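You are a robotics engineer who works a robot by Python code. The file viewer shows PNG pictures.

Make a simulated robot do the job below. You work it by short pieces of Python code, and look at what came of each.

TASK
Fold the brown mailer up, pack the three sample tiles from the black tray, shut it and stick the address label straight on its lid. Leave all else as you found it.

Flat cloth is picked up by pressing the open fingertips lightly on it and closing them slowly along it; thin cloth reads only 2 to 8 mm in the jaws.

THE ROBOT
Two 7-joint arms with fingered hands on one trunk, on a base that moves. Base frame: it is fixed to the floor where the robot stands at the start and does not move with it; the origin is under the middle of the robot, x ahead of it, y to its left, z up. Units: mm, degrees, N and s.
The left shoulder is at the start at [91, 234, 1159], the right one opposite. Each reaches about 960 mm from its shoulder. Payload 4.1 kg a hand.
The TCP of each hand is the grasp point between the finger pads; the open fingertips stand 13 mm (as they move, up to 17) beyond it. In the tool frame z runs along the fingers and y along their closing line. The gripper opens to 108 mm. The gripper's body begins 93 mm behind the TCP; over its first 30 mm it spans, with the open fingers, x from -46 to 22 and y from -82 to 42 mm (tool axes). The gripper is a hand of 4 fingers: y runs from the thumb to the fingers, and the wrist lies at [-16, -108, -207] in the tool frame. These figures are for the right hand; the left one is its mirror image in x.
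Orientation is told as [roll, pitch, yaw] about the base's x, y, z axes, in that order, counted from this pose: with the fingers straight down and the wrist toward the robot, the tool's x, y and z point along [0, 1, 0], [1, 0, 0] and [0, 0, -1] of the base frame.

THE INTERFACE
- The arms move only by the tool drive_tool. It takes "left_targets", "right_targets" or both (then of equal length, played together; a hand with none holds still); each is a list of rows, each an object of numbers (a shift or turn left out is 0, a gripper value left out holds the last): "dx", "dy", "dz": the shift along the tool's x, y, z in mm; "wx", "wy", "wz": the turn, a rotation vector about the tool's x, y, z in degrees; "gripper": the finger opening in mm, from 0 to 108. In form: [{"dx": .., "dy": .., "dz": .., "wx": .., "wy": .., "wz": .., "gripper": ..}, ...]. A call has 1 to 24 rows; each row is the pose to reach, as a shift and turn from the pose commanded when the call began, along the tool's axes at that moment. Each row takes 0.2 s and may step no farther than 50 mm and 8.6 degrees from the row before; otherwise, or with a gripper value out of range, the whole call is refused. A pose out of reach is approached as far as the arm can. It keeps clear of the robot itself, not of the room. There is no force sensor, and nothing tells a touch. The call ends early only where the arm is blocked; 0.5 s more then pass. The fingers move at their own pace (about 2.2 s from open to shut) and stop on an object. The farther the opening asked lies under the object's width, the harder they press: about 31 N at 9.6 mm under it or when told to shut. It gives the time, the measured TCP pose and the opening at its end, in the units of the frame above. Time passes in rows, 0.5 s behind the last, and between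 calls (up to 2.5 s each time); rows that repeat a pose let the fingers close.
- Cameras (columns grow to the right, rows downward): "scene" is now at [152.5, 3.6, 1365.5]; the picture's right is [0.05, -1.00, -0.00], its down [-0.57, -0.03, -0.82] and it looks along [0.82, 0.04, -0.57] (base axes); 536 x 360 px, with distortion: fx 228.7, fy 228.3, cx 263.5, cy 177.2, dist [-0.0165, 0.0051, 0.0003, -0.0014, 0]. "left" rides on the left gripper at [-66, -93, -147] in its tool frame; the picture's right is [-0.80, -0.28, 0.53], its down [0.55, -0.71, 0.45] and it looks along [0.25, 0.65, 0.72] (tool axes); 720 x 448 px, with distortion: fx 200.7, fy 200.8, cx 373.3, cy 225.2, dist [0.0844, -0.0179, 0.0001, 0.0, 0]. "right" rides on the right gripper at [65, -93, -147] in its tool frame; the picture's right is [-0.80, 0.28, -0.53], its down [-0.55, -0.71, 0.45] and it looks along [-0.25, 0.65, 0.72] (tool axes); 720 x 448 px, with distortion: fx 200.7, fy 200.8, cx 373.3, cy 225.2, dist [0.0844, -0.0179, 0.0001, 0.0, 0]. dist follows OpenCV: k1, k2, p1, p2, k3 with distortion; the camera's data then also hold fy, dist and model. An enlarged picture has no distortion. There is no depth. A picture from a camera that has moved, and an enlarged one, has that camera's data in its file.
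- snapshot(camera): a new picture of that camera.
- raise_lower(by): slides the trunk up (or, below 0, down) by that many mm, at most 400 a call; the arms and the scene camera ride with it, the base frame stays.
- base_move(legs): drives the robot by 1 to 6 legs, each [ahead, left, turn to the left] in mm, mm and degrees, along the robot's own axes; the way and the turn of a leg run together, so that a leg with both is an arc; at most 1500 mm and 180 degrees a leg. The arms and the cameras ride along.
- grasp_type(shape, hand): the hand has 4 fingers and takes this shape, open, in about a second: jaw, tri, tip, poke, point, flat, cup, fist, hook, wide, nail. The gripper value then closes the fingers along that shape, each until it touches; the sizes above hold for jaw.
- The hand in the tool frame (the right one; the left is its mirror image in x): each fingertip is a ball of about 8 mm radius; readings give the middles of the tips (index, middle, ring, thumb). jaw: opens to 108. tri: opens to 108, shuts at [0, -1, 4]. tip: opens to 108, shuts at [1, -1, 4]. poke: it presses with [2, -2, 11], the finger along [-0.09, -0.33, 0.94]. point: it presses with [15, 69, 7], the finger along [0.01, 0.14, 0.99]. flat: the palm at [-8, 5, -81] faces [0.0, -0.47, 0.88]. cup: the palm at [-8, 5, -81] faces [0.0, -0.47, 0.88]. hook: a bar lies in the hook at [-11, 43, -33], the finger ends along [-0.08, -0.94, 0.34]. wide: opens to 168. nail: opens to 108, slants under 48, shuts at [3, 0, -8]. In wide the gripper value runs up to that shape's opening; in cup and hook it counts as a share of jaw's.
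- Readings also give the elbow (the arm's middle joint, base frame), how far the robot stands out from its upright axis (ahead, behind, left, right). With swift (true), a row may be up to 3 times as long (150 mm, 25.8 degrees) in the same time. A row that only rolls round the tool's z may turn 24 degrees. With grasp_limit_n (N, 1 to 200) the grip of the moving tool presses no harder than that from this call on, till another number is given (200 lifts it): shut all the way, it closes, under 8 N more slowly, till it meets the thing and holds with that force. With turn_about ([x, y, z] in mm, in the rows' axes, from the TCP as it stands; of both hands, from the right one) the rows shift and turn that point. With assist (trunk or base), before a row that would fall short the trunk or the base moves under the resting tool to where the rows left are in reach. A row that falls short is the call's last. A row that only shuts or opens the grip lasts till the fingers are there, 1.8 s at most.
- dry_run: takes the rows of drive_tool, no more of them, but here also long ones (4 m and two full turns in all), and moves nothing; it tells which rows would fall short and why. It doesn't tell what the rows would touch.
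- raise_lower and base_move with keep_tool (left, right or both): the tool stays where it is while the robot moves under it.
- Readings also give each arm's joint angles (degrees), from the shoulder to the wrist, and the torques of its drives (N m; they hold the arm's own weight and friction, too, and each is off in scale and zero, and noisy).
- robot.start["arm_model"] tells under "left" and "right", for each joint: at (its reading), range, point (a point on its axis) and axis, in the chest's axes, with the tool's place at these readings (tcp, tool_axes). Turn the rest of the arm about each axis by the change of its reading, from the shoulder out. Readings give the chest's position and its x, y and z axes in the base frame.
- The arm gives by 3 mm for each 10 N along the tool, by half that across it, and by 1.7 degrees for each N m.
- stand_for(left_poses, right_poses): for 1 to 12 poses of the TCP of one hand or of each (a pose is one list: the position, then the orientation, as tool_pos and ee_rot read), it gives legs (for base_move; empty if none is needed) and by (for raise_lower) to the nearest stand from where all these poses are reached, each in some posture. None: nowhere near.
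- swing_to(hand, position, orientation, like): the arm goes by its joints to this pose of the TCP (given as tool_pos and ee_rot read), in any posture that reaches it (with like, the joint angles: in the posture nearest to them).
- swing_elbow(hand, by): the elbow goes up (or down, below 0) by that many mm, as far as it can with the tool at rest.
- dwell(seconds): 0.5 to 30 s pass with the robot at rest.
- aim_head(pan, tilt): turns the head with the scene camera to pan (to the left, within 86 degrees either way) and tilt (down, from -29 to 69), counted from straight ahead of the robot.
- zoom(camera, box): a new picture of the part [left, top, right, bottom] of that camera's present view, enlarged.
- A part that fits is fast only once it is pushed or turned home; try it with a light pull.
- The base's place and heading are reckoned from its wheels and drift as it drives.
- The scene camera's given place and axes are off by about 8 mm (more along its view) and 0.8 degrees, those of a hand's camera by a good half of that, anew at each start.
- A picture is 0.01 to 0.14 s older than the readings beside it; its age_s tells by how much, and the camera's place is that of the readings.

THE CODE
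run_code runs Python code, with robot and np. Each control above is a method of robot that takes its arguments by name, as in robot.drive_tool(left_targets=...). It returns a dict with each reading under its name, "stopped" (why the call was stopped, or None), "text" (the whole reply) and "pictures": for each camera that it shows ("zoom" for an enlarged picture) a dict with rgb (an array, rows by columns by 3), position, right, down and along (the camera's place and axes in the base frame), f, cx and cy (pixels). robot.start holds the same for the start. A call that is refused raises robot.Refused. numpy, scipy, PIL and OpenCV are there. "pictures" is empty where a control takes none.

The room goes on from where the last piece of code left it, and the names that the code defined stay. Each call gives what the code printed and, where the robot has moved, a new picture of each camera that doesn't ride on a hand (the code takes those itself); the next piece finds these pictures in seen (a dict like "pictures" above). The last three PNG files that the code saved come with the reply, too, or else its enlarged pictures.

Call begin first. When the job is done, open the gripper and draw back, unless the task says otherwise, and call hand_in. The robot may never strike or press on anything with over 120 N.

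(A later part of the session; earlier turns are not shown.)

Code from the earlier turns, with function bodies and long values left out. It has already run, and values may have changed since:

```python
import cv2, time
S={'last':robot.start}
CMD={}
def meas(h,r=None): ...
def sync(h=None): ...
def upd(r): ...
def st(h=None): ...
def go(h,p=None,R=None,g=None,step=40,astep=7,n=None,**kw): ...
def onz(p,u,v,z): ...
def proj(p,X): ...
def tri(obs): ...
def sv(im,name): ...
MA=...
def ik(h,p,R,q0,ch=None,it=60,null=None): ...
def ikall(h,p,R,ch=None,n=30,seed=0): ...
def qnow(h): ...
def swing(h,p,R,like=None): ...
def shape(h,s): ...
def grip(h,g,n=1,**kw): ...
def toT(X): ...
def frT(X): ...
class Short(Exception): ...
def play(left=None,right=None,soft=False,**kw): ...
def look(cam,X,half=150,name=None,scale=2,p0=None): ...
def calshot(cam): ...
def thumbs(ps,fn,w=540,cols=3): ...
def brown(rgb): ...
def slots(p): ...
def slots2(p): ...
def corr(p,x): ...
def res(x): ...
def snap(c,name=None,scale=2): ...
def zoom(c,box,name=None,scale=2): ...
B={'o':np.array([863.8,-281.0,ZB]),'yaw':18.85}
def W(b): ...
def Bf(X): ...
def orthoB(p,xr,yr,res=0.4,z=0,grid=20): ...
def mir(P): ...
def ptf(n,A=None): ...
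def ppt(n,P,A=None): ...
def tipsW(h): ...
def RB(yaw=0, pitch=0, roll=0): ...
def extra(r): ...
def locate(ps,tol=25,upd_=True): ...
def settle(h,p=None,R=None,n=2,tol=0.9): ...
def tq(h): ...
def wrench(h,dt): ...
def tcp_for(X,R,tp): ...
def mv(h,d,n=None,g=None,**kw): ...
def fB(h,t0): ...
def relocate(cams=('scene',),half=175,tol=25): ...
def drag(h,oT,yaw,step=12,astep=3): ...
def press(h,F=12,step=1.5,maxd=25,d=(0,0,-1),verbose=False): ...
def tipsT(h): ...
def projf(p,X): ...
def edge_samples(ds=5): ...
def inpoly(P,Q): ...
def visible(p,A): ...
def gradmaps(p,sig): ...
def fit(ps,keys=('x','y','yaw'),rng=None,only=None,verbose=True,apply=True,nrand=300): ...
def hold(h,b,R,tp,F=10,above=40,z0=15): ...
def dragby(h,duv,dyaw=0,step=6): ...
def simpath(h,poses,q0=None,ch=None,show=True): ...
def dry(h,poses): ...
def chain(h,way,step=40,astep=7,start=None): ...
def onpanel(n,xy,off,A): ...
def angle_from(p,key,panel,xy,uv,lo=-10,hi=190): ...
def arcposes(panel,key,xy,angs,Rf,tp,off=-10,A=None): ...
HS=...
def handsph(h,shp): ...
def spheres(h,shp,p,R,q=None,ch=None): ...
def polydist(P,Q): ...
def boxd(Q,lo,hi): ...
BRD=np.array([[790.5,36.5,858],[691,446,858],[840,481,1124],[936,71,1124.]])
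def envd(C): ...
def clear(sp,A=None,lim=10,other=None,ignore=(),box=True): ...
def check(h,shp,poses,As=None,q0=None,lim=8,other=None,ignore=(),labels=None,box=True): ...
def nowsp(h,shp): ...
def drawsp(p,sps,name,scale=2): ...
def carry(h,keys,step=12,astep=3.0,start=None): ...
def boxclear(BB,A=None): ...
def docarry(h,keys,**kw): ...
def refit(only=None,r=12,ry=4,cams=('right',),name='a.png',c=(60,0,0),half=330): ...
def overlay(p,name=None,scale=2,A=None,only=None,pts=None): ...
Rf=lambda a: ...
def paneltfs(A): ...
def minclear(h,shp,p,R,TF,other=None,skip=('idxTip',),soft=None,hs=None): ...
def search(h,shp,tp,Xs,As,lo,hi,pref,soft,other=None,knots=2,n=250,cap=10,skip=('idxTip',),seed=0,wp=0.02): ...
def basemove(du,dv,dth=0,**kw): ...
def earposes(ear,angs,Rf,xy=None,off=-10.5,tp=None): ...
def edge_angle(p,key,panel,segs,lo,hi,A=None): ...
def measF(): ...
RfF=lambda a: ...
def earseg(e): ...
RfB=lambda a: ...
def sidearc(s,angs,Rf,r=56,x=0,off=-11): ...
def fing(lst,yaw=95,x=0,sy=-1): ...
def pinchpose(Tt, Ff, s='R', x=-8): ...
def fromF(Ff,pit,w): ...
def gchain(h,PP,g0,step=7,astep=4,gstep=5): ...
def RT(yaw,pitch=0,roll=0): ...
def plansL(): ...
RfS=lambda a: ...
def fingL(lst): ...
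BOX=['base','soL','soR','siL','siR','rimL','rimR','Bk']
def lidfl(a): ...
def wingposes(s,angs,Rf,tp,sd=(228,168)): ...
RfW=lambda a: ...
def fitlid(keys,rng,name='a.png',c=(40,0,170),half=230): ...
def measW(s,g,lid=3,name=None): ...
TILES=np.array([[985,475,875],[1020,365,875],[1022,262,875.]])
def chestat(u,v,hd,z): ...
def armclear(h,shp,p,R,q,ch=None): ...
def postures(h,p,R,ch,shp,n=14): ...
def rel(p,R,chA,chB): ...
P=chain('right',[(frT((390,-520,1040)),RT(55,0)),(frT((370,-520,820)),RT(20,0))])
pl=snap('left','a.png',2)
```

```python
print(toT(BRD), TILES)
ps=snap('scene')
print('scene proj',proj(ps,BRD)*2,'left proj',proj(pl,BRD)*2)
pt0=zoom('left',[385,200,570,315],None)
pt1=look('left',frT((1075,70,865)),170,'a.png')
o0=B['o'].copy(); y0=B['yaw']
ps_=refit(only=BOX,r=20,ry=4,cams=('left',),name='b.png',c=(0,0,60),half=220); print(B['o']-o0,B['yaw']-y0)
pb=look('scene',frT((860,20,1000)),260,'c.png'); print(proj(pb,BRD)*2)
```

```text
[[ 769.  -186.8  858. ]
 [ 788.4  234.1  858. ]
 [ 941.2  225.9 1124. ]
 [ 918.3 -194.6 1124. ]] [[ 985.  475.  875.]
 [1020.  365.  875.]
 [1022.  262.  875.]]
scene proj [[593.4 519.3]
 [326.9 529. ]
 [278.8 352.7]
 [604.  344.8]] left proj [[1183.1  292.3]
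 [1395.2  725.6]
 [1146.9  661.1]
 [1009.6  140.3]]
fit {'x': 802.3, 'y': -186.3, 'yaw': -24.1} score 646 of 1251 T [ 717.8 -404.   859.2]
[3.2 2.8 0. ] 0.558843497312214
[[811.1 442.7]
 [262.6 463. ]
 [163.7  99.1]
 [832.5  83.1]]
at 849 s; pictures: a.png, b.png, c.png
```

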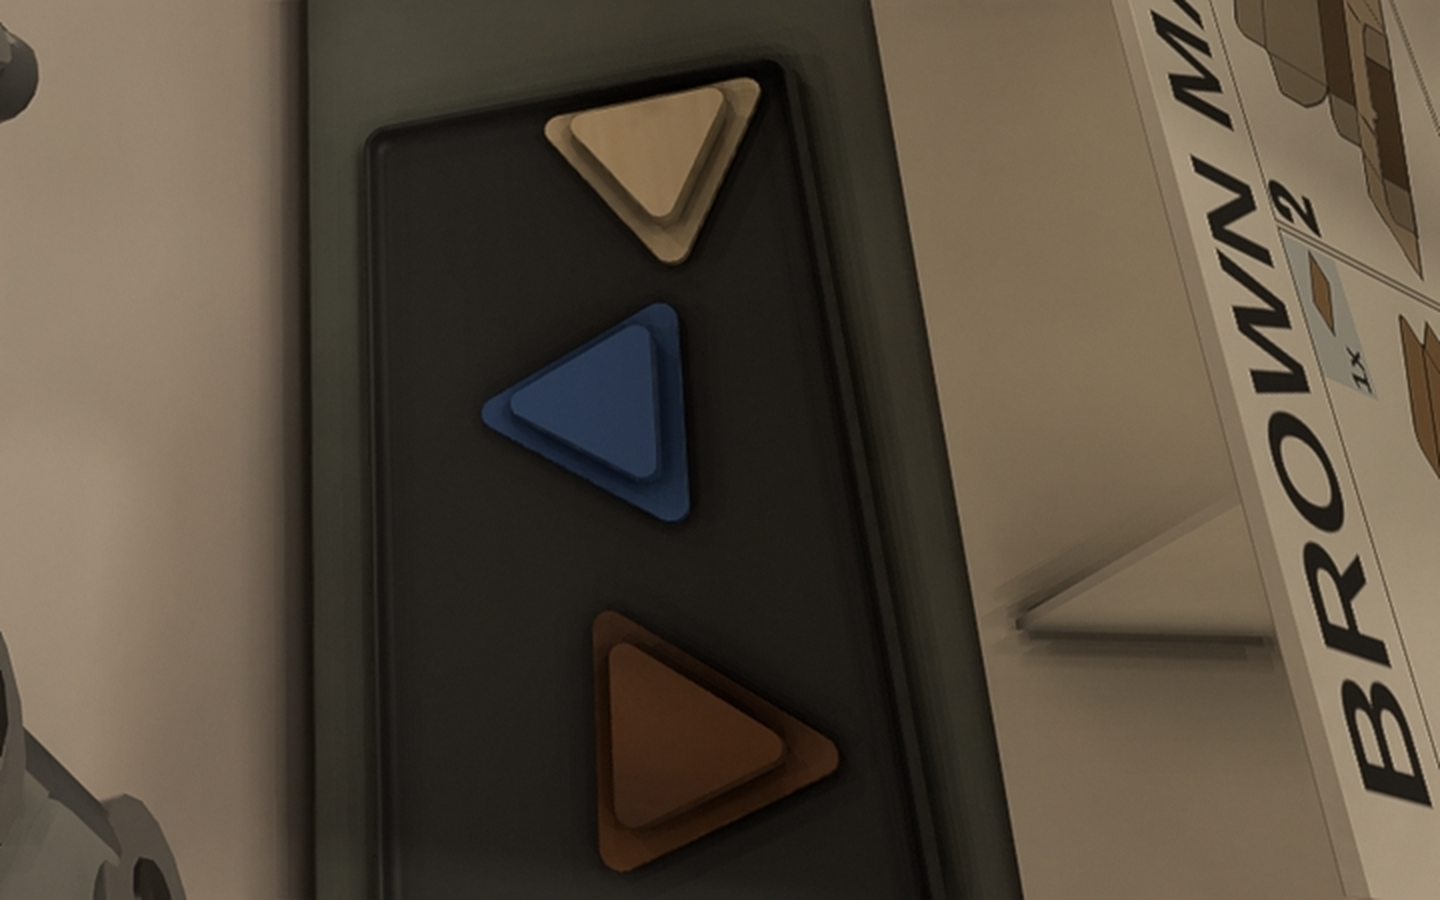

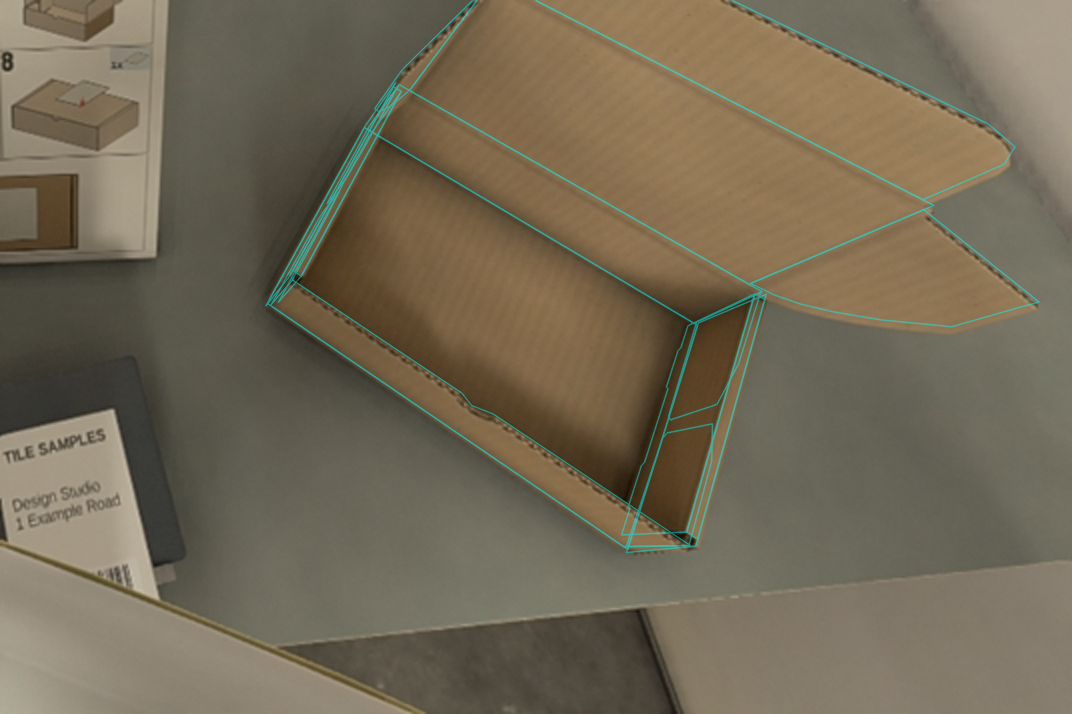

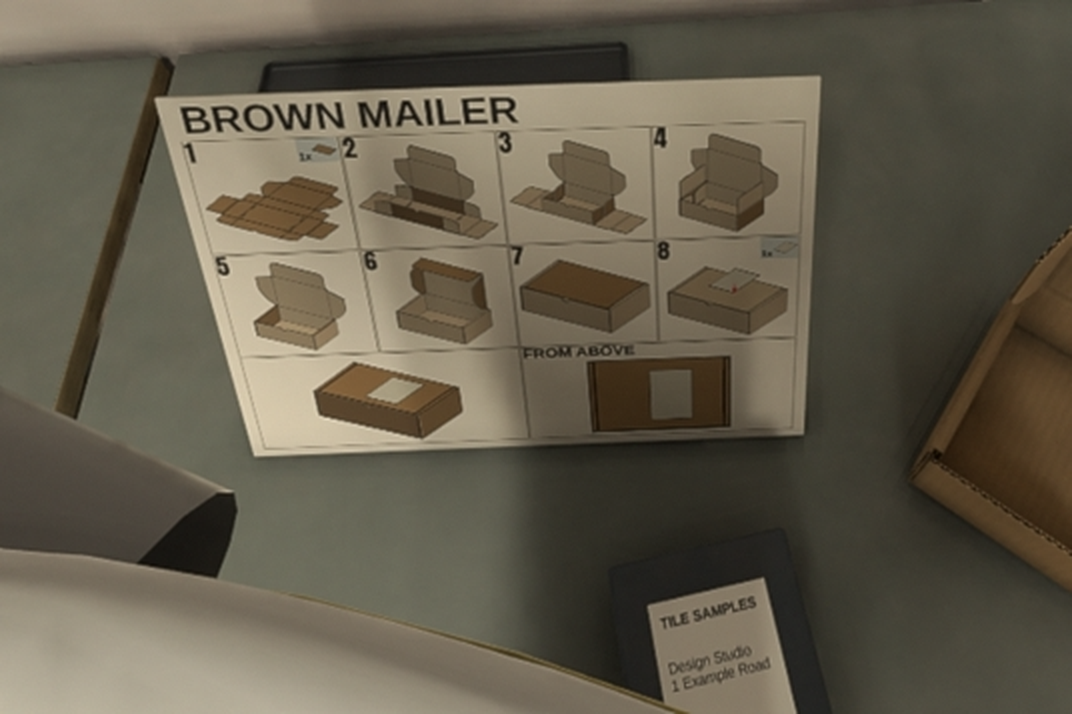

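```python
c2=lambda u,v:((u+.5)/2-.5,(v+.5)/2-.5)
NB=[]
for a,b in zip([(804,436),(254,457),(156,97),(821,76)],[(1180,295),(1393,736),(1150,683),(1003,152)]):
    X,e=tri([(pb,*c2(*a)),(pl,*c2(*b))]); NB.append(X); print(toT(X),e)
BRD=np.array(NB)
# tiles, coarse, z=872
for nm,vs in dict(tan=[(570,120),(722,90),(665,215)],blue=[(512,403),(648,326),(653,477)],brown=[(615,645),(785,748),(622,826)]).items():
    V=np.array([onz(pt1,*c2(*v),878) for v in vs]); c=V.mean(0); print(nm,toT(c),[round(np.degrees(np.arctan2(*(toT(v)-toT(c))[1::-1]))) for v in V],np.linalg.norm(V-c,axis=1))
print(qnow('left'))
P=[(frT((1085,190,z)),RT(-65,0)) for z in (1200,1100,1000,930,875)]
q=qnow('left')
for p_,R_ in P:
    q,e,PP=ik('left',p_,R_,q); print(q,round(e),armclear('left',('jaw',108),p_,R_,q),toT(PP[3]))
```

```text
[ 773.8 -181.4  862.4] [0.2 0.2]
[793.  240.5 861.1] [0.1 0.1]
[ 943.7  233.2 1123. ] [1.3 1.3]
[ 925.3 -188.  1122.3] [0.7 0.7]
tan [1054.4  -28.9  878. ] [-29, -149, 92] [32.9 31.9 32. ]
blue [1082.3   72.5  878. ] [-4, -125, 116] [32.5 32.3 32. ]
brown [1072.3  185.8  878. ] [-63, 176, 56] [32.1 32.6 32. ]
[-10.9 133.  -31.8 112.9  12.1  29.8  79.2]
[-31.7 126.6 -12.5 109.1   9.6  23.9  78.8] 0 (np.float64(80.47149246279014), 'wallB', np.str_('palm')) [ 811.1  406.8 1615.3]
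[-66.  128.4  13.1 109.7  42.5  15.4  43.3] 3 (np.float64(80.47149246279014), 'wallB', np.str_('palm')) [ 855.9  391.5 1569.1]
[-66.  147.    7.6 107.7  92.6  33.4   4.1] 204 (np.float64(26.572705920126296), 'board', np.str_('cam')) [ 911.3  286.1 1590.5]
[-66.  147.   10.6 105.6  99.1  39.1  -2.8] 369 (np.float64(23.862498508763032), 'board', np.str_('cam')) [ 911.7  284.6 1590.9]
[-66.  147.   11.9 104.7 102.8  44.2  -7.3] 489 (np.float64(35.94192282992003), 'wallB', np.str_('wrist')) [ 911.9  283.9 1591.1]
at 849 s; pictures: none, as the robot has not moved
```

```python
def descend(h,uv,R,zs,shp=('jaw',108),n=24):
    out=[]
    for q0,mg,P in ikall(h,frT((*uv,zs[0])),R,None,n):
        q=q0; m=MA[h]; worst=99; cl=(999,); err=0; qs=[]
        for z in np.arange(zs[0],zs[1]-1,-20):
            p_=frT((*uv,z)); q,e,PP=ik(h,p_,R,q); err=max(err,e); worst=min(worst,np.minimum(q-m['rng'][:,0],m['rng'][:,1]-q).min()); cl=min(cl,armclear(h,shp,p_,R,q))
        out.append((round(err),round(worst),round(cl[0]),cl[1],str(cl[2]),q0.round().tolist(),toT(P[3]).round().tolist(),q.round().tolist()))
    out.sort(key=lambda a:(a[0],-min(a[1]*2,a[2])))
    for o in out[:6]: print(o)
for uv,yw in [((1078,175),-63),((1082,72),-64),((1054,-29),-89)]:
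    print(uv); descend('left',uv,RT(yw,0),(1210,870))
```

```text
(1078, 175)
(0, 0, -2, 'board', 'cam', [118.0, 108.0, -147.0, 105.0, -43.0, 31.0, 122.0], [795.0, 459.0, 1549.0], [28.0, 76.0, -85.0, 89.0, 14.0, 6.0, 50.0])
(0, 0, -2, 'board', 'cam', [92.0, 10.0, 107.0, 104.0, -62.0, -115.0, -128.0], [964.0, -43.0, 1448.0], [64.0, 8.0, 126.0, 79.0, -36.0, -90.0, -132.0])
(0, 36, -2, 'board', 'cam', [-5.0, 100.0, -11.0, 102.0, -57.0, 43.0, 136.0], [787.0, 482.0, 1481.0], [3.0, 61.0, -31.0, 74.0, -74.0, 34.0, 113.0])
(0, 0, -2, 'board', 'cam', [18.0, 39.0, 39.0, 102.0, -117.0, 115.0, 140.0], [834.0, 317.0, 1161.0], [3.0, 21.0, 33.0, 76.0, -129.0, 80.0, 103.0])
(0, 20, -2, 'board', 'cam', [4.0, 59.0, 21.0, 124.0, 82.0, -90.0, -11.0], [792.0, 429.0, 1237.0], [-4.0, 37.0, 1.0, 96.0, 61.0, -63.0, -42.0])
(0, 38, -2, 'board', 'cam', [74.0, 109.0, -101.0, 106.0, -44.0, 33.0, 125.0], [794.0, 464.0, 1540.0], [24.0, 75.0, -79.0, 84.0, -9.0, 10.0, 71.0])
(1082, 72)
(0, 15, 8, 'board', 'cam', [78.0, 99.0, -92.0, 129.0, 87.0, -31.0, 9.0], [849.0, 431.0, 1532.0], [33.0, 68.0, -84.0, 96.0, 32.0, -9.0, 34.0])
(0, 19, 8, 'board', 'cam', [63.0, 97.0, -78.0, 107.0, -65.0, 36.0, 153.0], [857.0, 432.0, 1507.0], [29.0, 66.0, -73.0, 79.0, -59.0, 14.0, 121.0])
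(0, 3, 8, 'board', 'cam', [95.0, -4.0, 105.0, 108.0, -57.0, -112.0, -117.0], [908.0, -124.0, 1436.0], [67.0, -5.0, 120.0, 83.0, -31.0, -86.0, -123.0])
(0, 2, 8, 'board', 'cam', [115.0, 93.0, -145.0, 109.0, -42.0, 20.0, 133.0], [863.0, 398.0, 1583.0], [37.0, 68.0, -89.0, 84.0, -27.0, 4.0, 95.0])
(0, 13, 3, 'board', 'fore', [30.0, 89.0, -34.0, 105.0, -77.0, 49.0, 159.0], [854.0, 444.0, 1433.0], [16.0, 59.0, -44.0, 77.0, -85.0, 30.0, 132.0])
(0, 0, 8, 'board', 'cam', [123.0, 21.0, 147.0, 105.0, -85.0, -70.0, -132.0], [914.0, -20.0, 1647.0], [78.0, 9.0, 147.0, 79.0, -49.0, -73.0, -139.0])
(1054, -29)
(0, 9, 19, 'board', 'cam', [110.0, 80.0, -138.0, 109.0, -23.0, 24.0, 105.0], [921.0, 326.0, 1591.0], [52.0, 59.0, -106.0, 82.0, -14.0, 12.0, 74.0])
(0, 0, 19, 'board', 'cam', [116.0, 77.0, -147.0, 111.0, -10.0, 21.0, 94.0], [920.0, 311.0, 1612.0], [54.0, 58.0, -109.0, 84.0, -3.0, 10.0, 65.0])
(0, 0, 19, 'board', 'cam', [101.0, -14.0, 110.0, 103.0, -62.0, -115.0, -128.0], [855.0, -174.0, 1447.0], [71.0, -12.0, 120.0, 77.0, -40.0, -87.0, -134.0])
(0, 0, 19, 'board', 'cam', [122.0, 5.0, 146.0, 101.0, -85.0, -84.0, -137.0], [874.0, -111.0, 1607.0], [81.0, 0.0, 147.0, 73.0, -59.0, -74.0, -145.0])
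(0, 0, 19, 'board', 'cam', [116.0, 77.0, -147.0, 111.0, -10.0, 21.0, 94.0], [920.0, 311.0, 1612.0], [54.0, 58.0, -109.0, 84.0, -3.0, 10.0, 65.0])
(0, 0, 19, 'board', 'cam', [101.0, -14.0, 110.0, 103.0, -62.0, -115.0, -128.0], [855.0, -174.0, 1447.0], [71.0, -12.0, 120.0, 77.0, -40.0, -87.0, -134.0])
at 849 s; pictures: none, as the robot has not moved
```

```python
p_,R_=frT((1100,190,1230)),RT(-75,0)
q=ik('left',p_,R_,[74,109,-101,106,-44,33,125])[0]; print(q)
swing('left',p_,R_,like=q); st(); print(qnow('left'))
def chk(h,P,shp,q0=None,verbose=False):
    q=qnow(h) if q0 is None else q0; m=MA[h]; worst=99; cl=(999,); err=0
    for ps_ in P:
        q,e,PP=ik(h,ps_[0],ps_[1],q); err=max(err,e); mg=np.minimum(q-m['rng'][:,0],m['rng'][:,1]-q); worst=min(worst,mg.min()); c=armclear(h,shp,ps_[0],ps_[1],q); cl=min(cl,c)
        if verbose: print(toT(ps_[0]),q.round(),round(e),round(c[0]),c[1],c[2])
    print('err',round(err,1),'margin',round(worst),'clear',round(cl[0]),cl[1],cl[2],'q',q.round()); return q
P=chain('left',[(frT((1100,190,1100)),RT(-75,0)),(frT((1100,190,940)),RT(-75,0))],start=(p_,R_))
chk('left',P,('jaw',108),verbose=True)
```

```text
[ 75.1 106.2 -99.9  97.5 -35.   45.2 107. ]
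left pos [1001.5  489.9 1229.6] rot [ -0.3   0.2 -58.8] w 105.1 | cmd-meas [0. 0. 0.] t 852.1
right pos [ 508.6 -401.1  821.9] rot [-0.1  0.  36.6] w 46.3 | cmd-meas [ 0.2 -0.1 -0.1] t 852.1
[ 69.9 107.  -94.3  98.2 -35.4  45.6 107.4]
[1100.   190.  1197.5] [ 67. 105. -96.  98. -33.  41. 104.] 0 66 wallB palm
[1100.  190. 1165.] [ 64. 103. -98.  97. -30.  38.  99.] 0 66 wallB palm
[1100.   190.  1132.5] [ 61. 100. -99.  97. -27.  34.  94.] 0 66 wallB palm
[1100.  190. 1100.] [ 58.  98. -99.  96. -23.  31.  90.] 0 66 wallB palm
[1100.  190. 1060.] [ 53.  94. -98.  94. -19.  28.  83.] 0 66 wallB palm
[1100.  190. 1020.] [ 48.  90. -97.  92. -14.  25.  77.] 0 65 board cam
[1100.  190.  980.] [ 43.  86. -95.  89. -11.  24.  72.] 0 47 board cam
[1100.  190.  940.] [ 39.  82. -93.  84.  -8.  23.  68.] 0 50 board cam
err 0.0 margin 42 clear 47 board cam q [ 39.  82. -93.  84.  -8.  23.  68.]
at 852 s; pictures: scene
```

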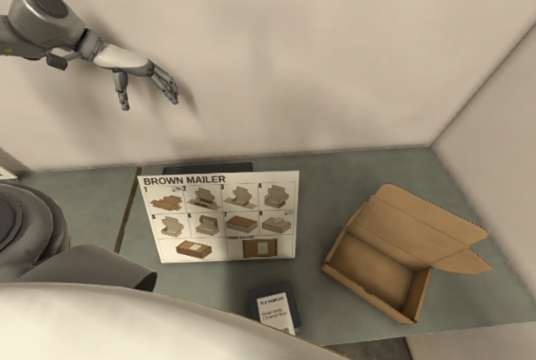

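```python
go('left',frT((1100,190,1080)),RT(-75,0)); print(qnow('left'),toT(S['last']['left_elbow']))
go('left',frT((1100,190,950)),RT(-75,0)); print(qnow('left'),toT(S['last']['left_elbow'])); st()
pl2=snap('left','a.png',2)
pt2=look('left',frT((1070,20,865)),90,'b.png')
pt3=look('left',frT((1072,186,865)),60,'c.png')
```

```text
[ 55.1  96.4 -98.8  95.2 -20.1  29.5  85.2] [ 853.4  439.7 1483. ]
[ 38.8  83.3 -91.9  85.4  -8.7  23.8  68.4] [ 876.7  422.1 1392.4]
left pos [1004.   493.   949.1] rot [  0.1  -0.1 -58.9] w 105.1 | cmd-meas [-1.5 -1.9  0.9] t 855.1
right pos [ 508.8 -400.8  822. ] rot [-0.1  0.  36.6] w 46.3 | cmd-meas [ 0.  -0.4 -0.2] t 855.1
at 855 s; pictures: scene, a.png, b.png, c.png
```

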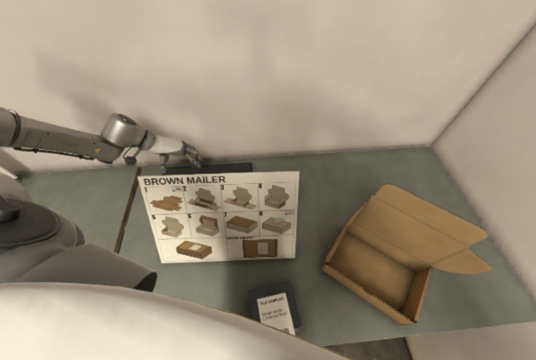

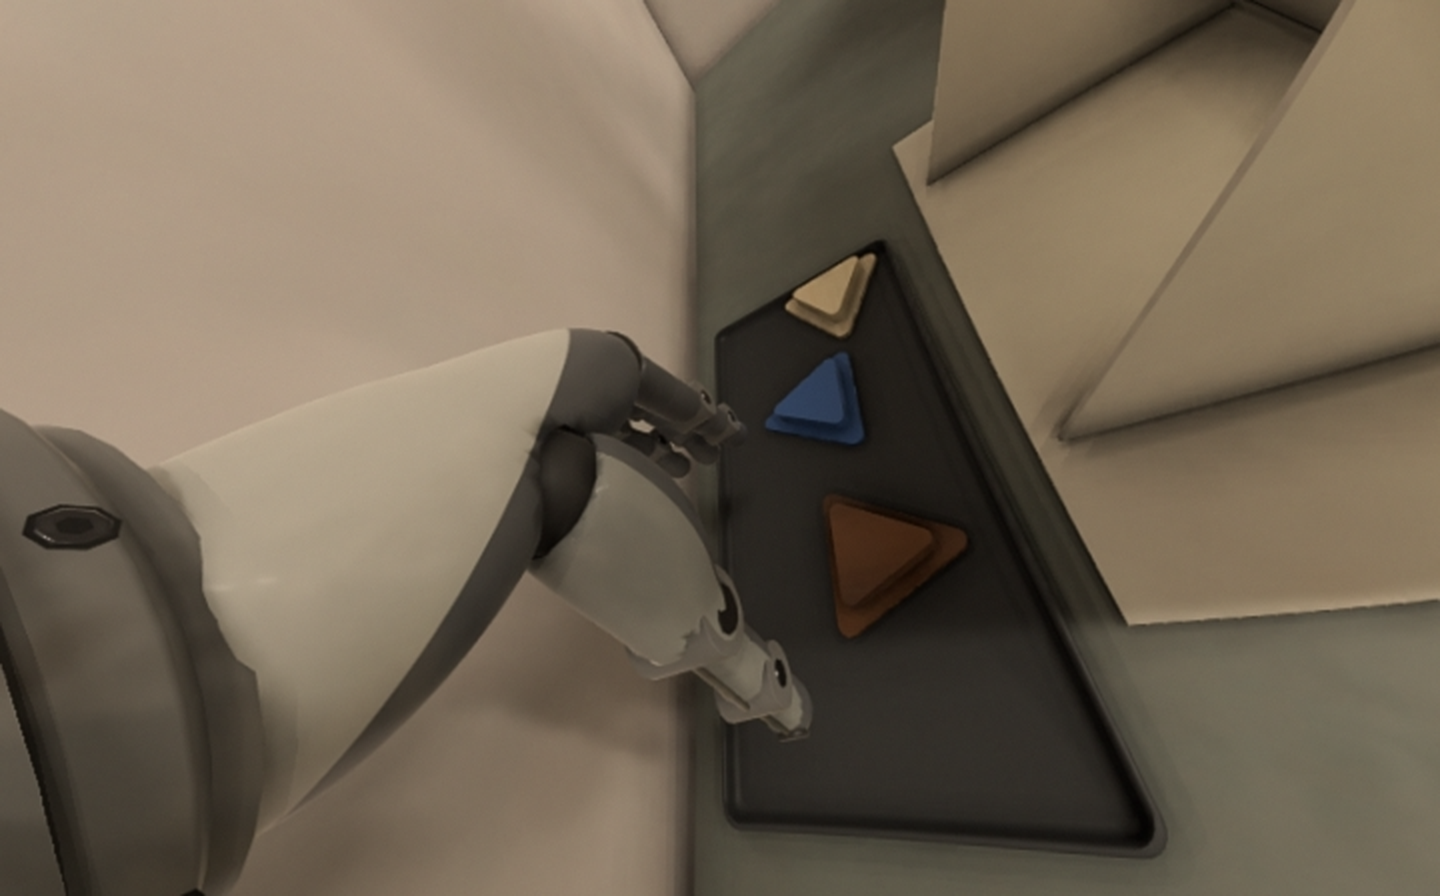

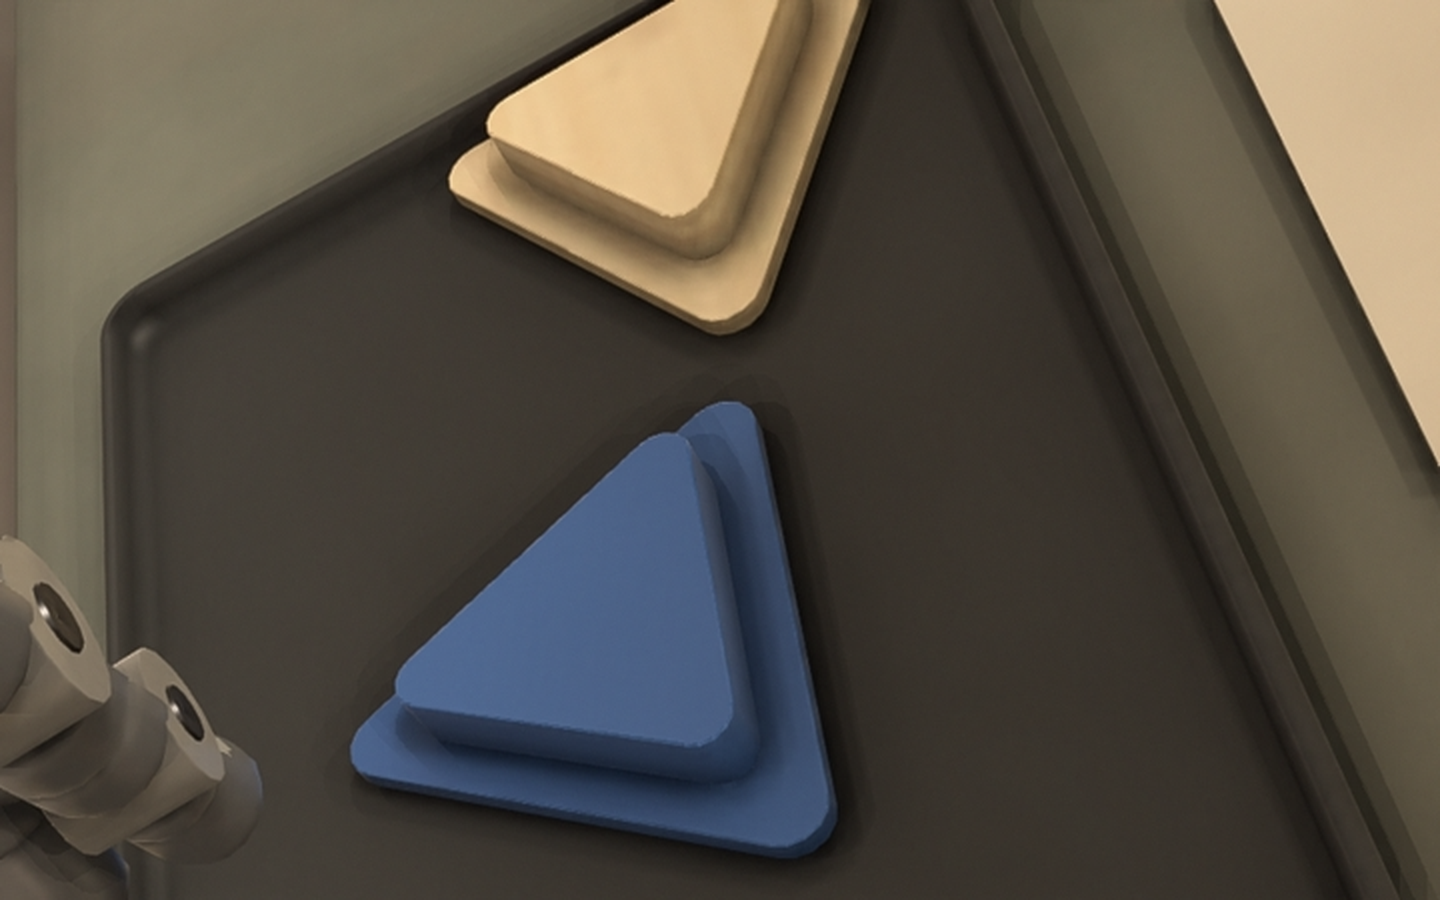

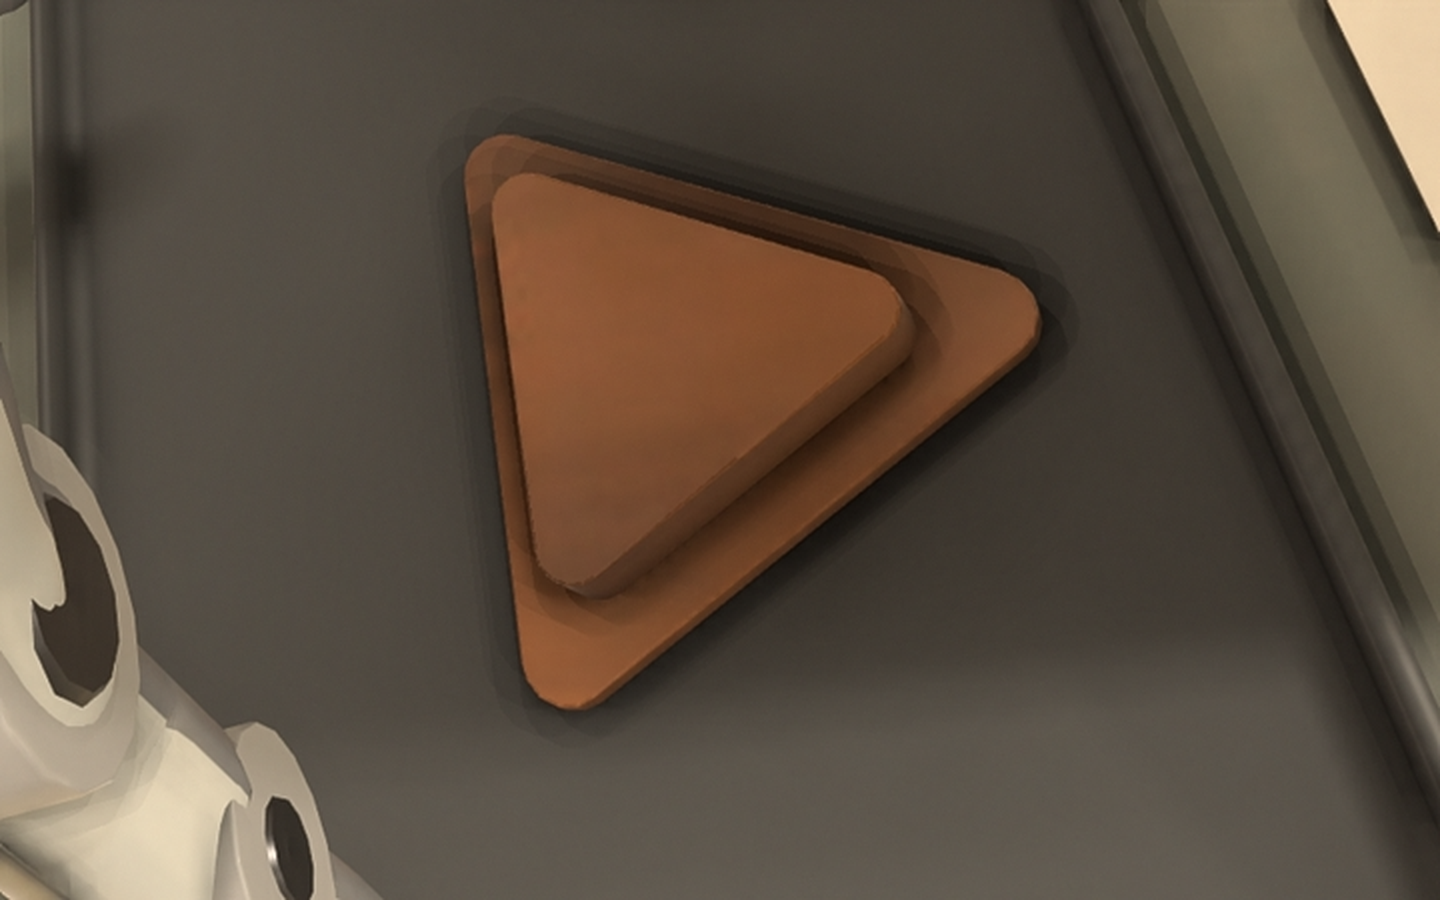

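```python
def tr2(pa,a,pb_,b):
    X,e=tri([(pa,*c2(*a)),(pb_,*c2(*b))]); return X,e
for nm,pp,L in [('blue top',pt2,[((511,403),(398,690)),((648,326),(674,434)),((651,476),(722,738))]),('blue fl',pt2,[((482,413),(352,752)),((672,306),(744,404)),((683,518),(820,836))]),
             ('brown top',pt3,[((616,645),(503,181)),((784,748),(897,305)),((622,826),(563,582))]),('brown fl',pt3,[((602,612),(483,142)),((837,757),(1039,305)),((613,869),(563,708))])]:
    V=[]
    for a,b in L:
        X,e=tr2(pt1,a,pp,b); V.append(X); print(nm,toT(X),e)
    V=np.array(V); c=V.mean(0); print('  centre',toT(c),np.linalg.norm(V-c,axis=1),[round(np.degrees(np.arctan2(*(toT(v)-toT(c))[1::-1])),1) for v in V])
# block height from the vertical edge
for top,bot in [((722,738),(742,778)),((560,728),(570,768))]:
    X=onz(pt2,*c2(*top),878); best_=min((np.linalg.norm(proj(pt2,X-[0,0,h_])[0]-c2(*bot)),h_) for h_ in np.arange(0,30,.25)); print(best_)
X=onz(pt2,*c2(560,808),866); print(min((abs(proj(pt2,X-[0,0,h_])[0][1]-c2(560,819)[1]),h_) for h_ in np.arange(0,30,.25)))
# tray corners
for a,b in [((372,133),(112,305))]: print('tray',toT(tr2(pt1,a,pt2,b)[0]))
for a,b in [((841,450),(716,333)),((962,430),(884,240)),((1028,762),(1160,850)),((851,729),(728,822))]: print('tray',toT(tr2(pl,a,pl2,b)[0]))
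print(HS['jaw108'],HS['jaw8'],HS.keys())
```

```text
blue top [1113.    70.5  880.6] [1.5 1.5]
blue top [1062.8   47.5  881.8] [0.4 0.4]
blue top [1067.1  102.1  882.4] [1.1 1.1]
  centre [1081.    73.4  881.6] [32.1 31.7 31.9] [np.float64(-5.1), np.float64(-125.1), np.float64(115.7)]
blue fl [1126.6   69.9  870.8] [1.6 1.6]
blue fl [1054.8   36.4  870.2] [1.2 1.2]
blue fl [1060.5  114.2  871.2] [1. 1.]
  centre [1080.6   73.5  870.7] [46.1 45.3 45.4] [np.float64(-4.4), np.float64(-124.8), np.float64(116.3)]
brown top [1083.5  157.8  884.7] [1.6 1.6]
brown top [1037.9  189.5  890.1] [0.7 0.7]
brown top [1088.2  211.1  879.6] [2.3 2.3]
  centre [1069.9  186.1  884.8] [31.5 32.6 31.4] [np.float64(-64.2), np.float64(173.9), np.float64(53.8)]
brown fl [1089.5  144.7  872.1] [1.8 1.8]
brown fl [1024.3  191.3  884.3] [1.1 1.1]
brown fl [1096.6  222.6  862.2] [1.9 1.9]
  centre [1070.1  186.2  872.9] [45.8 47.5 46.3] [np.float64(-65.0), np.float64(173.7), np.float64(54.0)]
(np.float64(3.8110940645235387), np.float64(9.75))
(np.float64(9.131862174343821), np.float64(8.25))
(np.float64(0.06597869749748497), np.float64(3.5))
tray [1165.9  -59.2  874.2]
tray [1167.2  -59.7  874.6]
tray [1004.2  -53.2  874.9]
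tray [1009.   288.8  896.8]
tray [1173.6  291.8  865.7]
[[(10, 46, -36), (9, 56, -9), (9, 61, 4)], [(-10, 64, -47), (-10, 65, -15), (-10, 62, 4)], [(-29, 56, -42), (-28, 61, -15), (-28, 62, 0)], [(-2, -53, -51), (-5, -60, -18), (-7, -61, 2)]] [[(10, 27, -33), (9, 17, -7), (9, 12, 4.7)], [(-10, 39, -33), (-10, 24, -9), (-10, 12, 4)], [(-29, 34, -35), (-28, 23, -12), (-28, 13, 0)], [(2, -42, -51), (1, -29, -16), (0, -12.5, 3)]] dict_keys(['point', 'poke', 'flat', 'nail', 'jaw108', 'jaw8', 'tip108', 'tip8', 'wide'])
at 855 s; pictures: none, as the robot has not moved
```

```python
shape('left','tri'); sync('left'); grip('left',60,2); print(tipsT('left'))
def tilefit(p,vs,z):
    V=np.array([onz(p,*c2(*v),z) for v in vs]); c=V.mean(0); a=[np.degrees(np.arctan2(*(toT(v)-toT(c))[1::-1])) for v in V]
    print(toT(c),np.linalg.norm(V-c,axis=1),np.round(a,1)); return c,a
cB,aB=tilefit(pt3,[(503,181),(897,305),(563,582)],881.6)
R=RT(-64.5,1.5); X=cB+4.4*R[:,1]*[1,1,0]; X[2]=905
P=chain('left',[(X+[0,0,20],R),(X,R)],step=20); chk('left',P,('jaw',60)); play(left=P); settle('left',X,R); st(); print(toT(tipsW('left')))
def tipmark(p,h,name,scale=2,pts=None,z=None):
    im=cv2.resize(p['rgb'],None,fx=scale,fy=scale,interpolation=cv2.INTER_CUBIC); im=np.clip(255*(im/255.)**0.75,0,255).astype(np.uint8)
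    T=tipsW(h)
    for t in T:
        uv=(proj(p,t)[0]+.5)*scale-.5; cv2.circle(im,tuple(int(a) for a in uv),4,(255,0,0),1,cv2.LINE_AA)
        if z is not None:
            C=np.array([[t[0]+8*np.cos(a),t[1]+8*np.sin(a),z] for a in np.linspace(0,2*np.pi,25)]); uv=((proj(p,C)+.5)*scale-.5).astype(np.int32); cv2.polylines(im,[uv],True,(0,255,255),1,cv2.LINE_AA)
    for X in (pts if pts is not None else []):
        uv=(proj(p,X)[0]+.5)*scale-.5; cv2.circle(im,tuple(int(a) for a in uv),4,(0,255,0),1,cv2.LINE_AA)
    sv(im,name)
pt4=look('left',cB+[0,0,5],60); tipmark(pt4,'left','a.png',z=881.6,pts=[cB])
```

```text
[[ -9.2  36.7   5.2]
 [  8.5  36.7   4.3]
 [ 27.3  -6.7 -59.7]
 [  3.7 -37.2   3.5]]
[1068.9  184.3  881.6] [31.7 30.9 30.9] [-63.6 175.5  57.2]
err 0.0 margin 50 clear 11 board cam q [ 24.  80. -79.  91.  -2.  10.  64.]
left pos [976.8 474.  905.1] rot [  0.2  -1.6 -48.2] w 60.4 | cmd-meas [ 0.3 -0.4 -0.1] t 859.8
right pos [ 508.6 -401.2  821.8] rot [-0.1  0.  36.6] w 46.3 | cmd-meas [0.2 0.  0. ] t 859.8
[[1078.3  142.1  901.1]
 [1094.6  150.   901.9]
 [1091.   201.2  963.8]
 [1058.   215.9  900.6]]
at 860 s; pictures: scene, a.png
```

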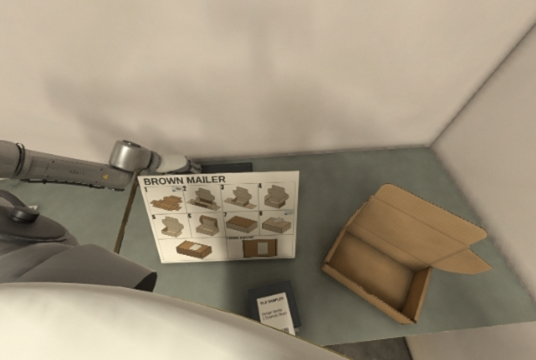

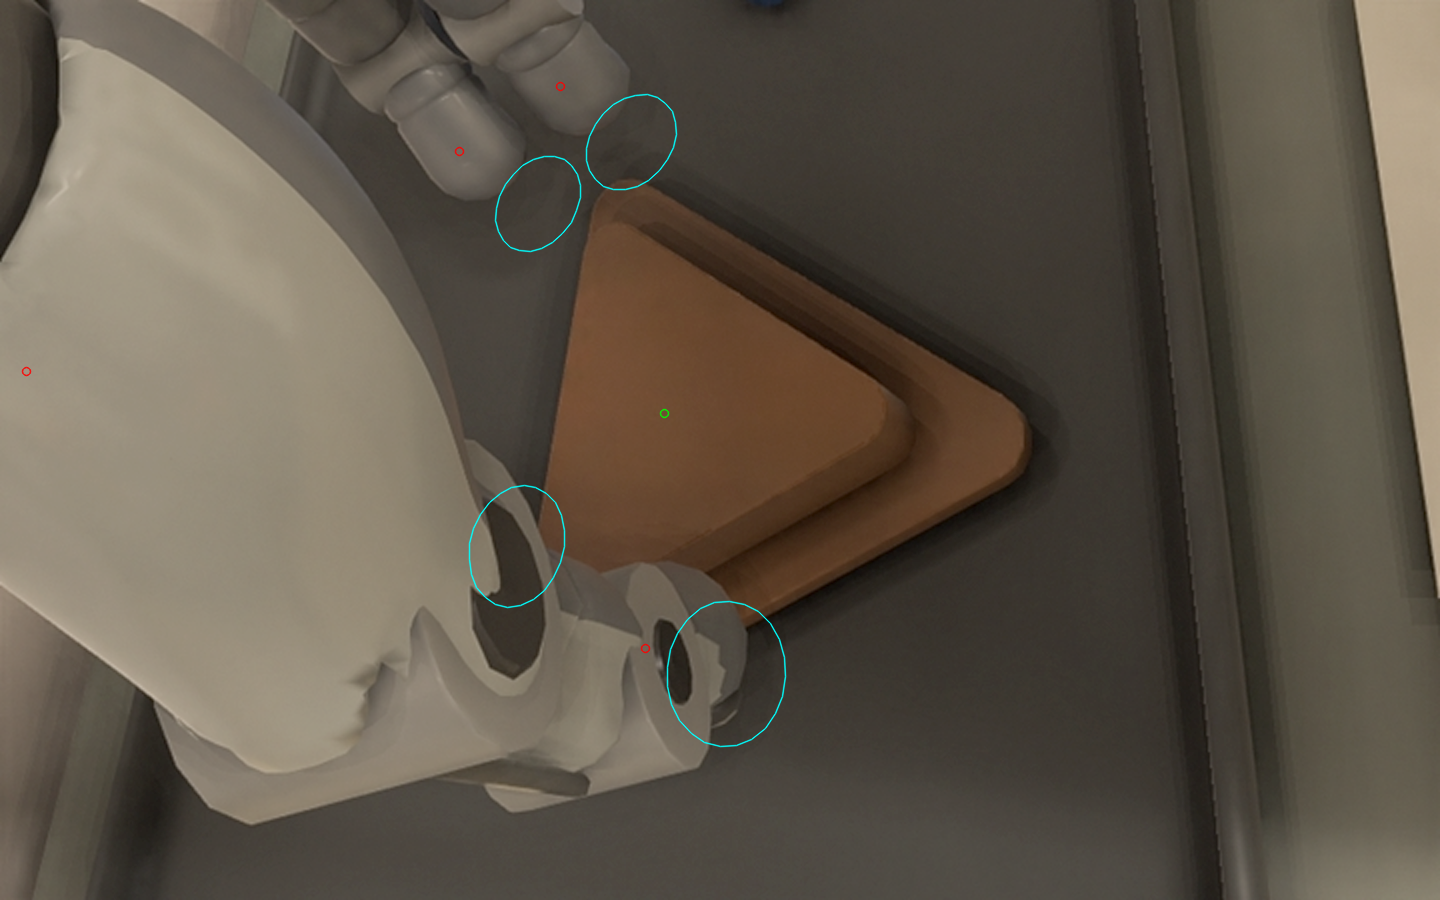

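```python
X[2]=889; go('left',X,R,step=8); grip('left',55,2); go('left',X-[0,0,2],R)
t0=tq('left')
for i in range(8):
    mv('left',[0,0,-1]); f=fB('left',t0); print(CMD['left'][0][2].round(1),meas('left')[0],f,tipsW('left')[[0,1,3],2])
    if f[2]<-4: break
pt4=look('left',cB+[0,0,0],50); tipmark(pt4,'left','a.png',pts=[cB])
```

```text
886.0 [975.6 473.6 885.2] [0.3 0.8 0.7] [881.  881.9 880.9]
885.0 [975.9 473.5 885.1] [-0.1  0.3  0.2] [880.9 881.8 880.8]
884.0 [975.6 472.9 883. ] [-0.1  0.1  0.9] [878.8 879.7 878.7]
883.0 [975.3 474.1 882. ] [ 0.5  0.7 -0.7] [877.8 878.7 877.7]
882.0 [976.1 473.  881.2] [-1.3  0.   3.6] [877.  877.9 876.9]
881.0 [976.1 472.5 880.8] [-0.8  0.2  0.5] [876.6 877.5 876.5]
880.0 [975.8 473.3 879.5] [-1.1  0.3  1.8] [875.3 876.2 875.2]
879.0 [975.9 472.9 879.3] [-0.8 -0.5  0.2] [875.1 876.  875. ]
at 866 s; pictures: scene, a.png
```

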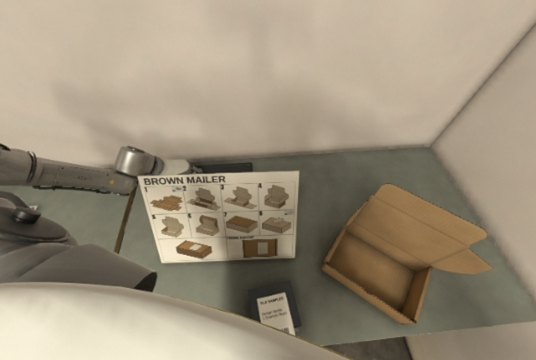

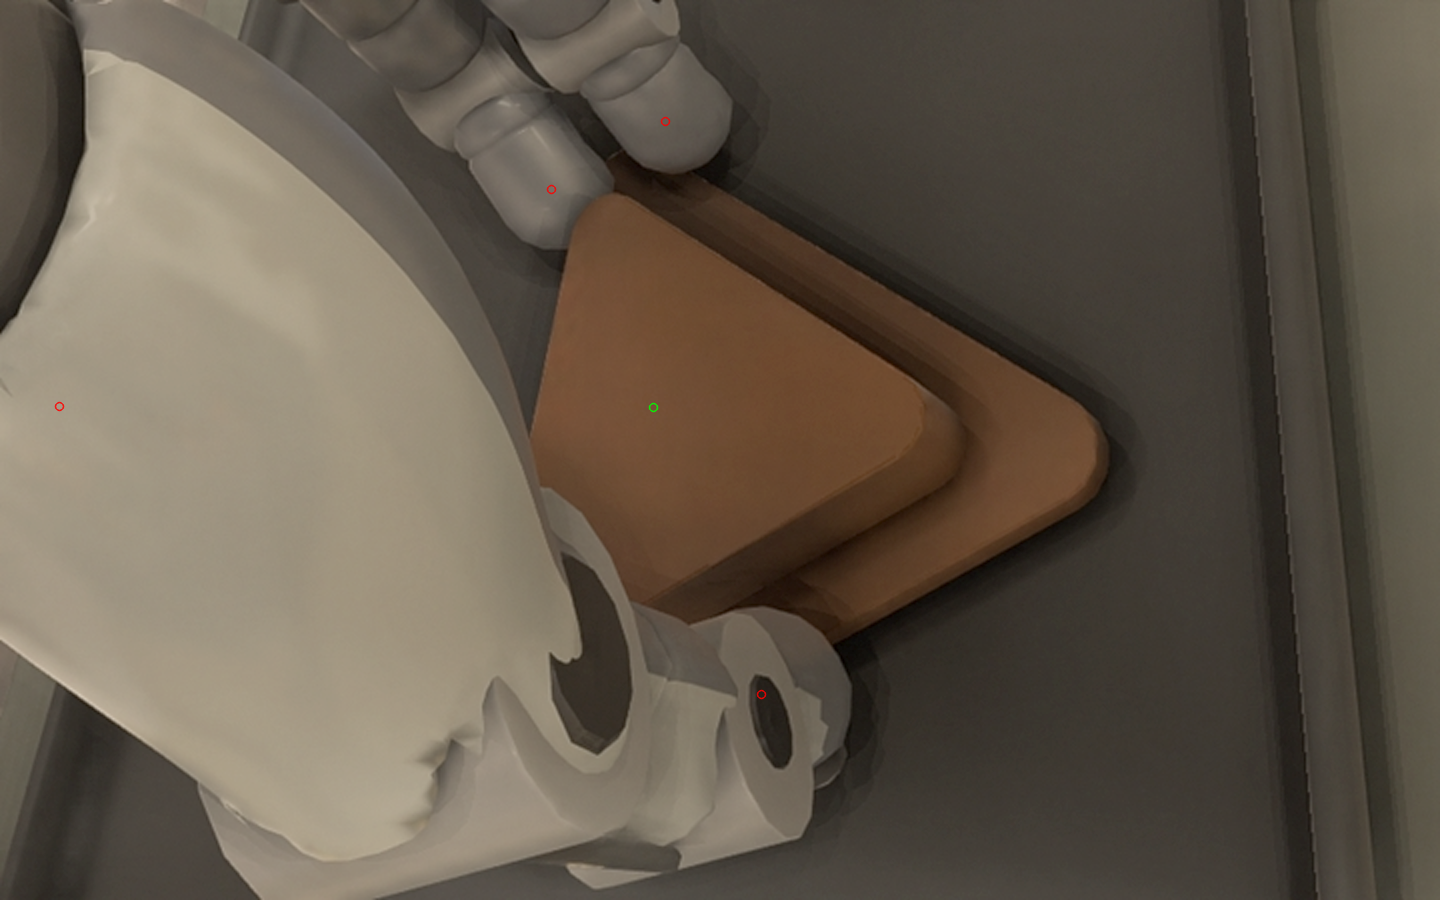

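```python
for a,b in [((897,305),(921,420)),((1039,305),(1104,448)),((503,181),(598,198))]:
    X_,e=tr2(pt3,a,pt4,b); print(toT(X_),e)
for i in range(4):
    mv('left',[0,0,-1]); f=fB('left',t0); print(CMD['left'][0][2].round(1),meas('left')[0],f,tipsW('left')[[0,1,3],2])
    if f[2]<-3.5: break
pt5=look('left',cB+[0,0,0],50); tipmark(pt5,'left','a.png',pts=[cB])
```

```text
[1038.2  186.5  879.3] [0.5 0.5]
[1023.7  187.   868.1] [0.5 0.5]
[1084.5  154.1  876.5] [0.6 0.6]
878.0 [975.8 471.4 879.9] [-0.3  0.1 -4.2] [875.8 876.8 875.5]
at 866 s; pictures: scene, a.png
```

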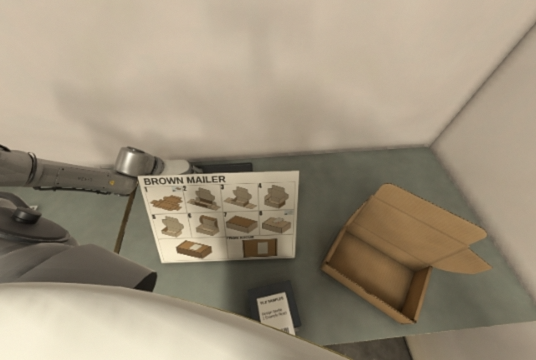

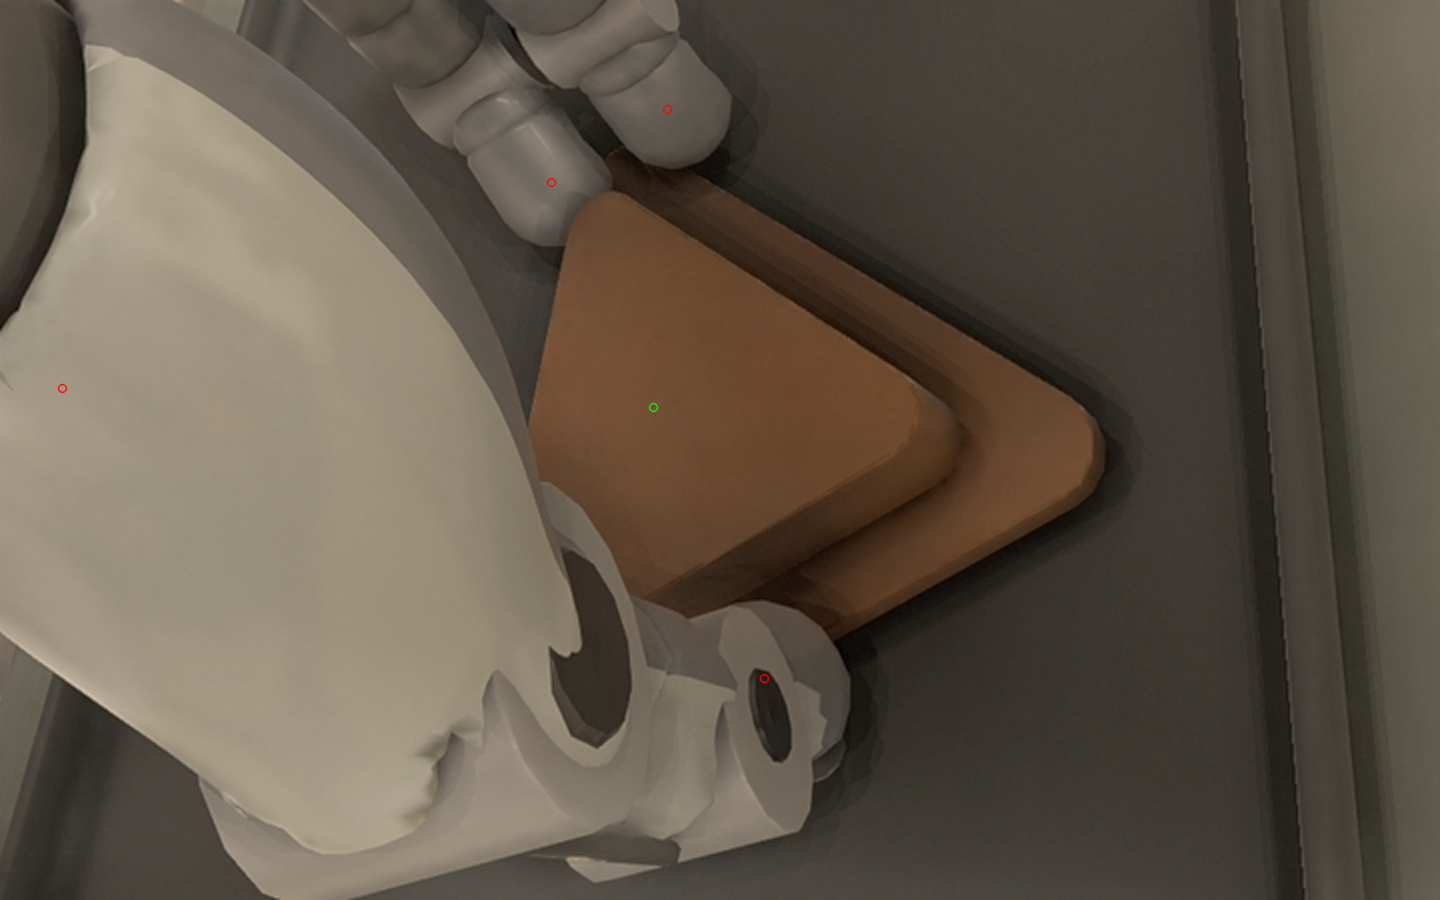

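```python
mv('left',[0,0,1.3])
grip('left',30,1,grasp_limit_n=14); grip('left',30,3); st(); print(tipsT('left'))
Xg=CMD['left'][0].copy()
pa=look('left',cB+[0,0,0],60)
go('left',Xg+[3,2,16],step=5); grip('left',30,3); st(); print(tipsT('left'))
pt5=look('left',cB+[3,2,16],60); tipmark(pt5,'left','a.png',pts=[cB+[3,2,13]]); tipmark(pa,'left','b.png')
```

```text
left pos [975.  472.3 879.6] rot [  0.2  -1.6 -48.2] w 39.7 | cmd-meas [ 2.1  1.3 -0.3] t 871.1
right pos [ 508.3 -401.3  821.8] rot [-0.1  0.  36.6] w 46.3 | cmd-meas [0.5 0.1 0. ] t 871.1
[[ -9.   21.8   3.6]
 [  9.   30.5   4.1]
 [ 26.8  -5.9 -69.5]
 [  2.3 -29.4   2.8]]
left pos [978.6 475.6 893.4] rot [  0.1  -1.4 -48.2] w 39.6 | cmd-meas [1.5 0.  1.9] t 873.5
right pos [ 508.6 -401.1  821.9] rot [-0.1  0.  36.6] w 46.3 | cmd-meas [ 0.2 -0.1 -0.1] t 873.5
[[ -9.   21.8   3.6]
 [  9.   30.5   4.1]
 [ 26.2  -3.9 -70.7]
 [  2.3 -29.4   2.8]]
at 873 s; pictures: scene, a.png, b.png
```

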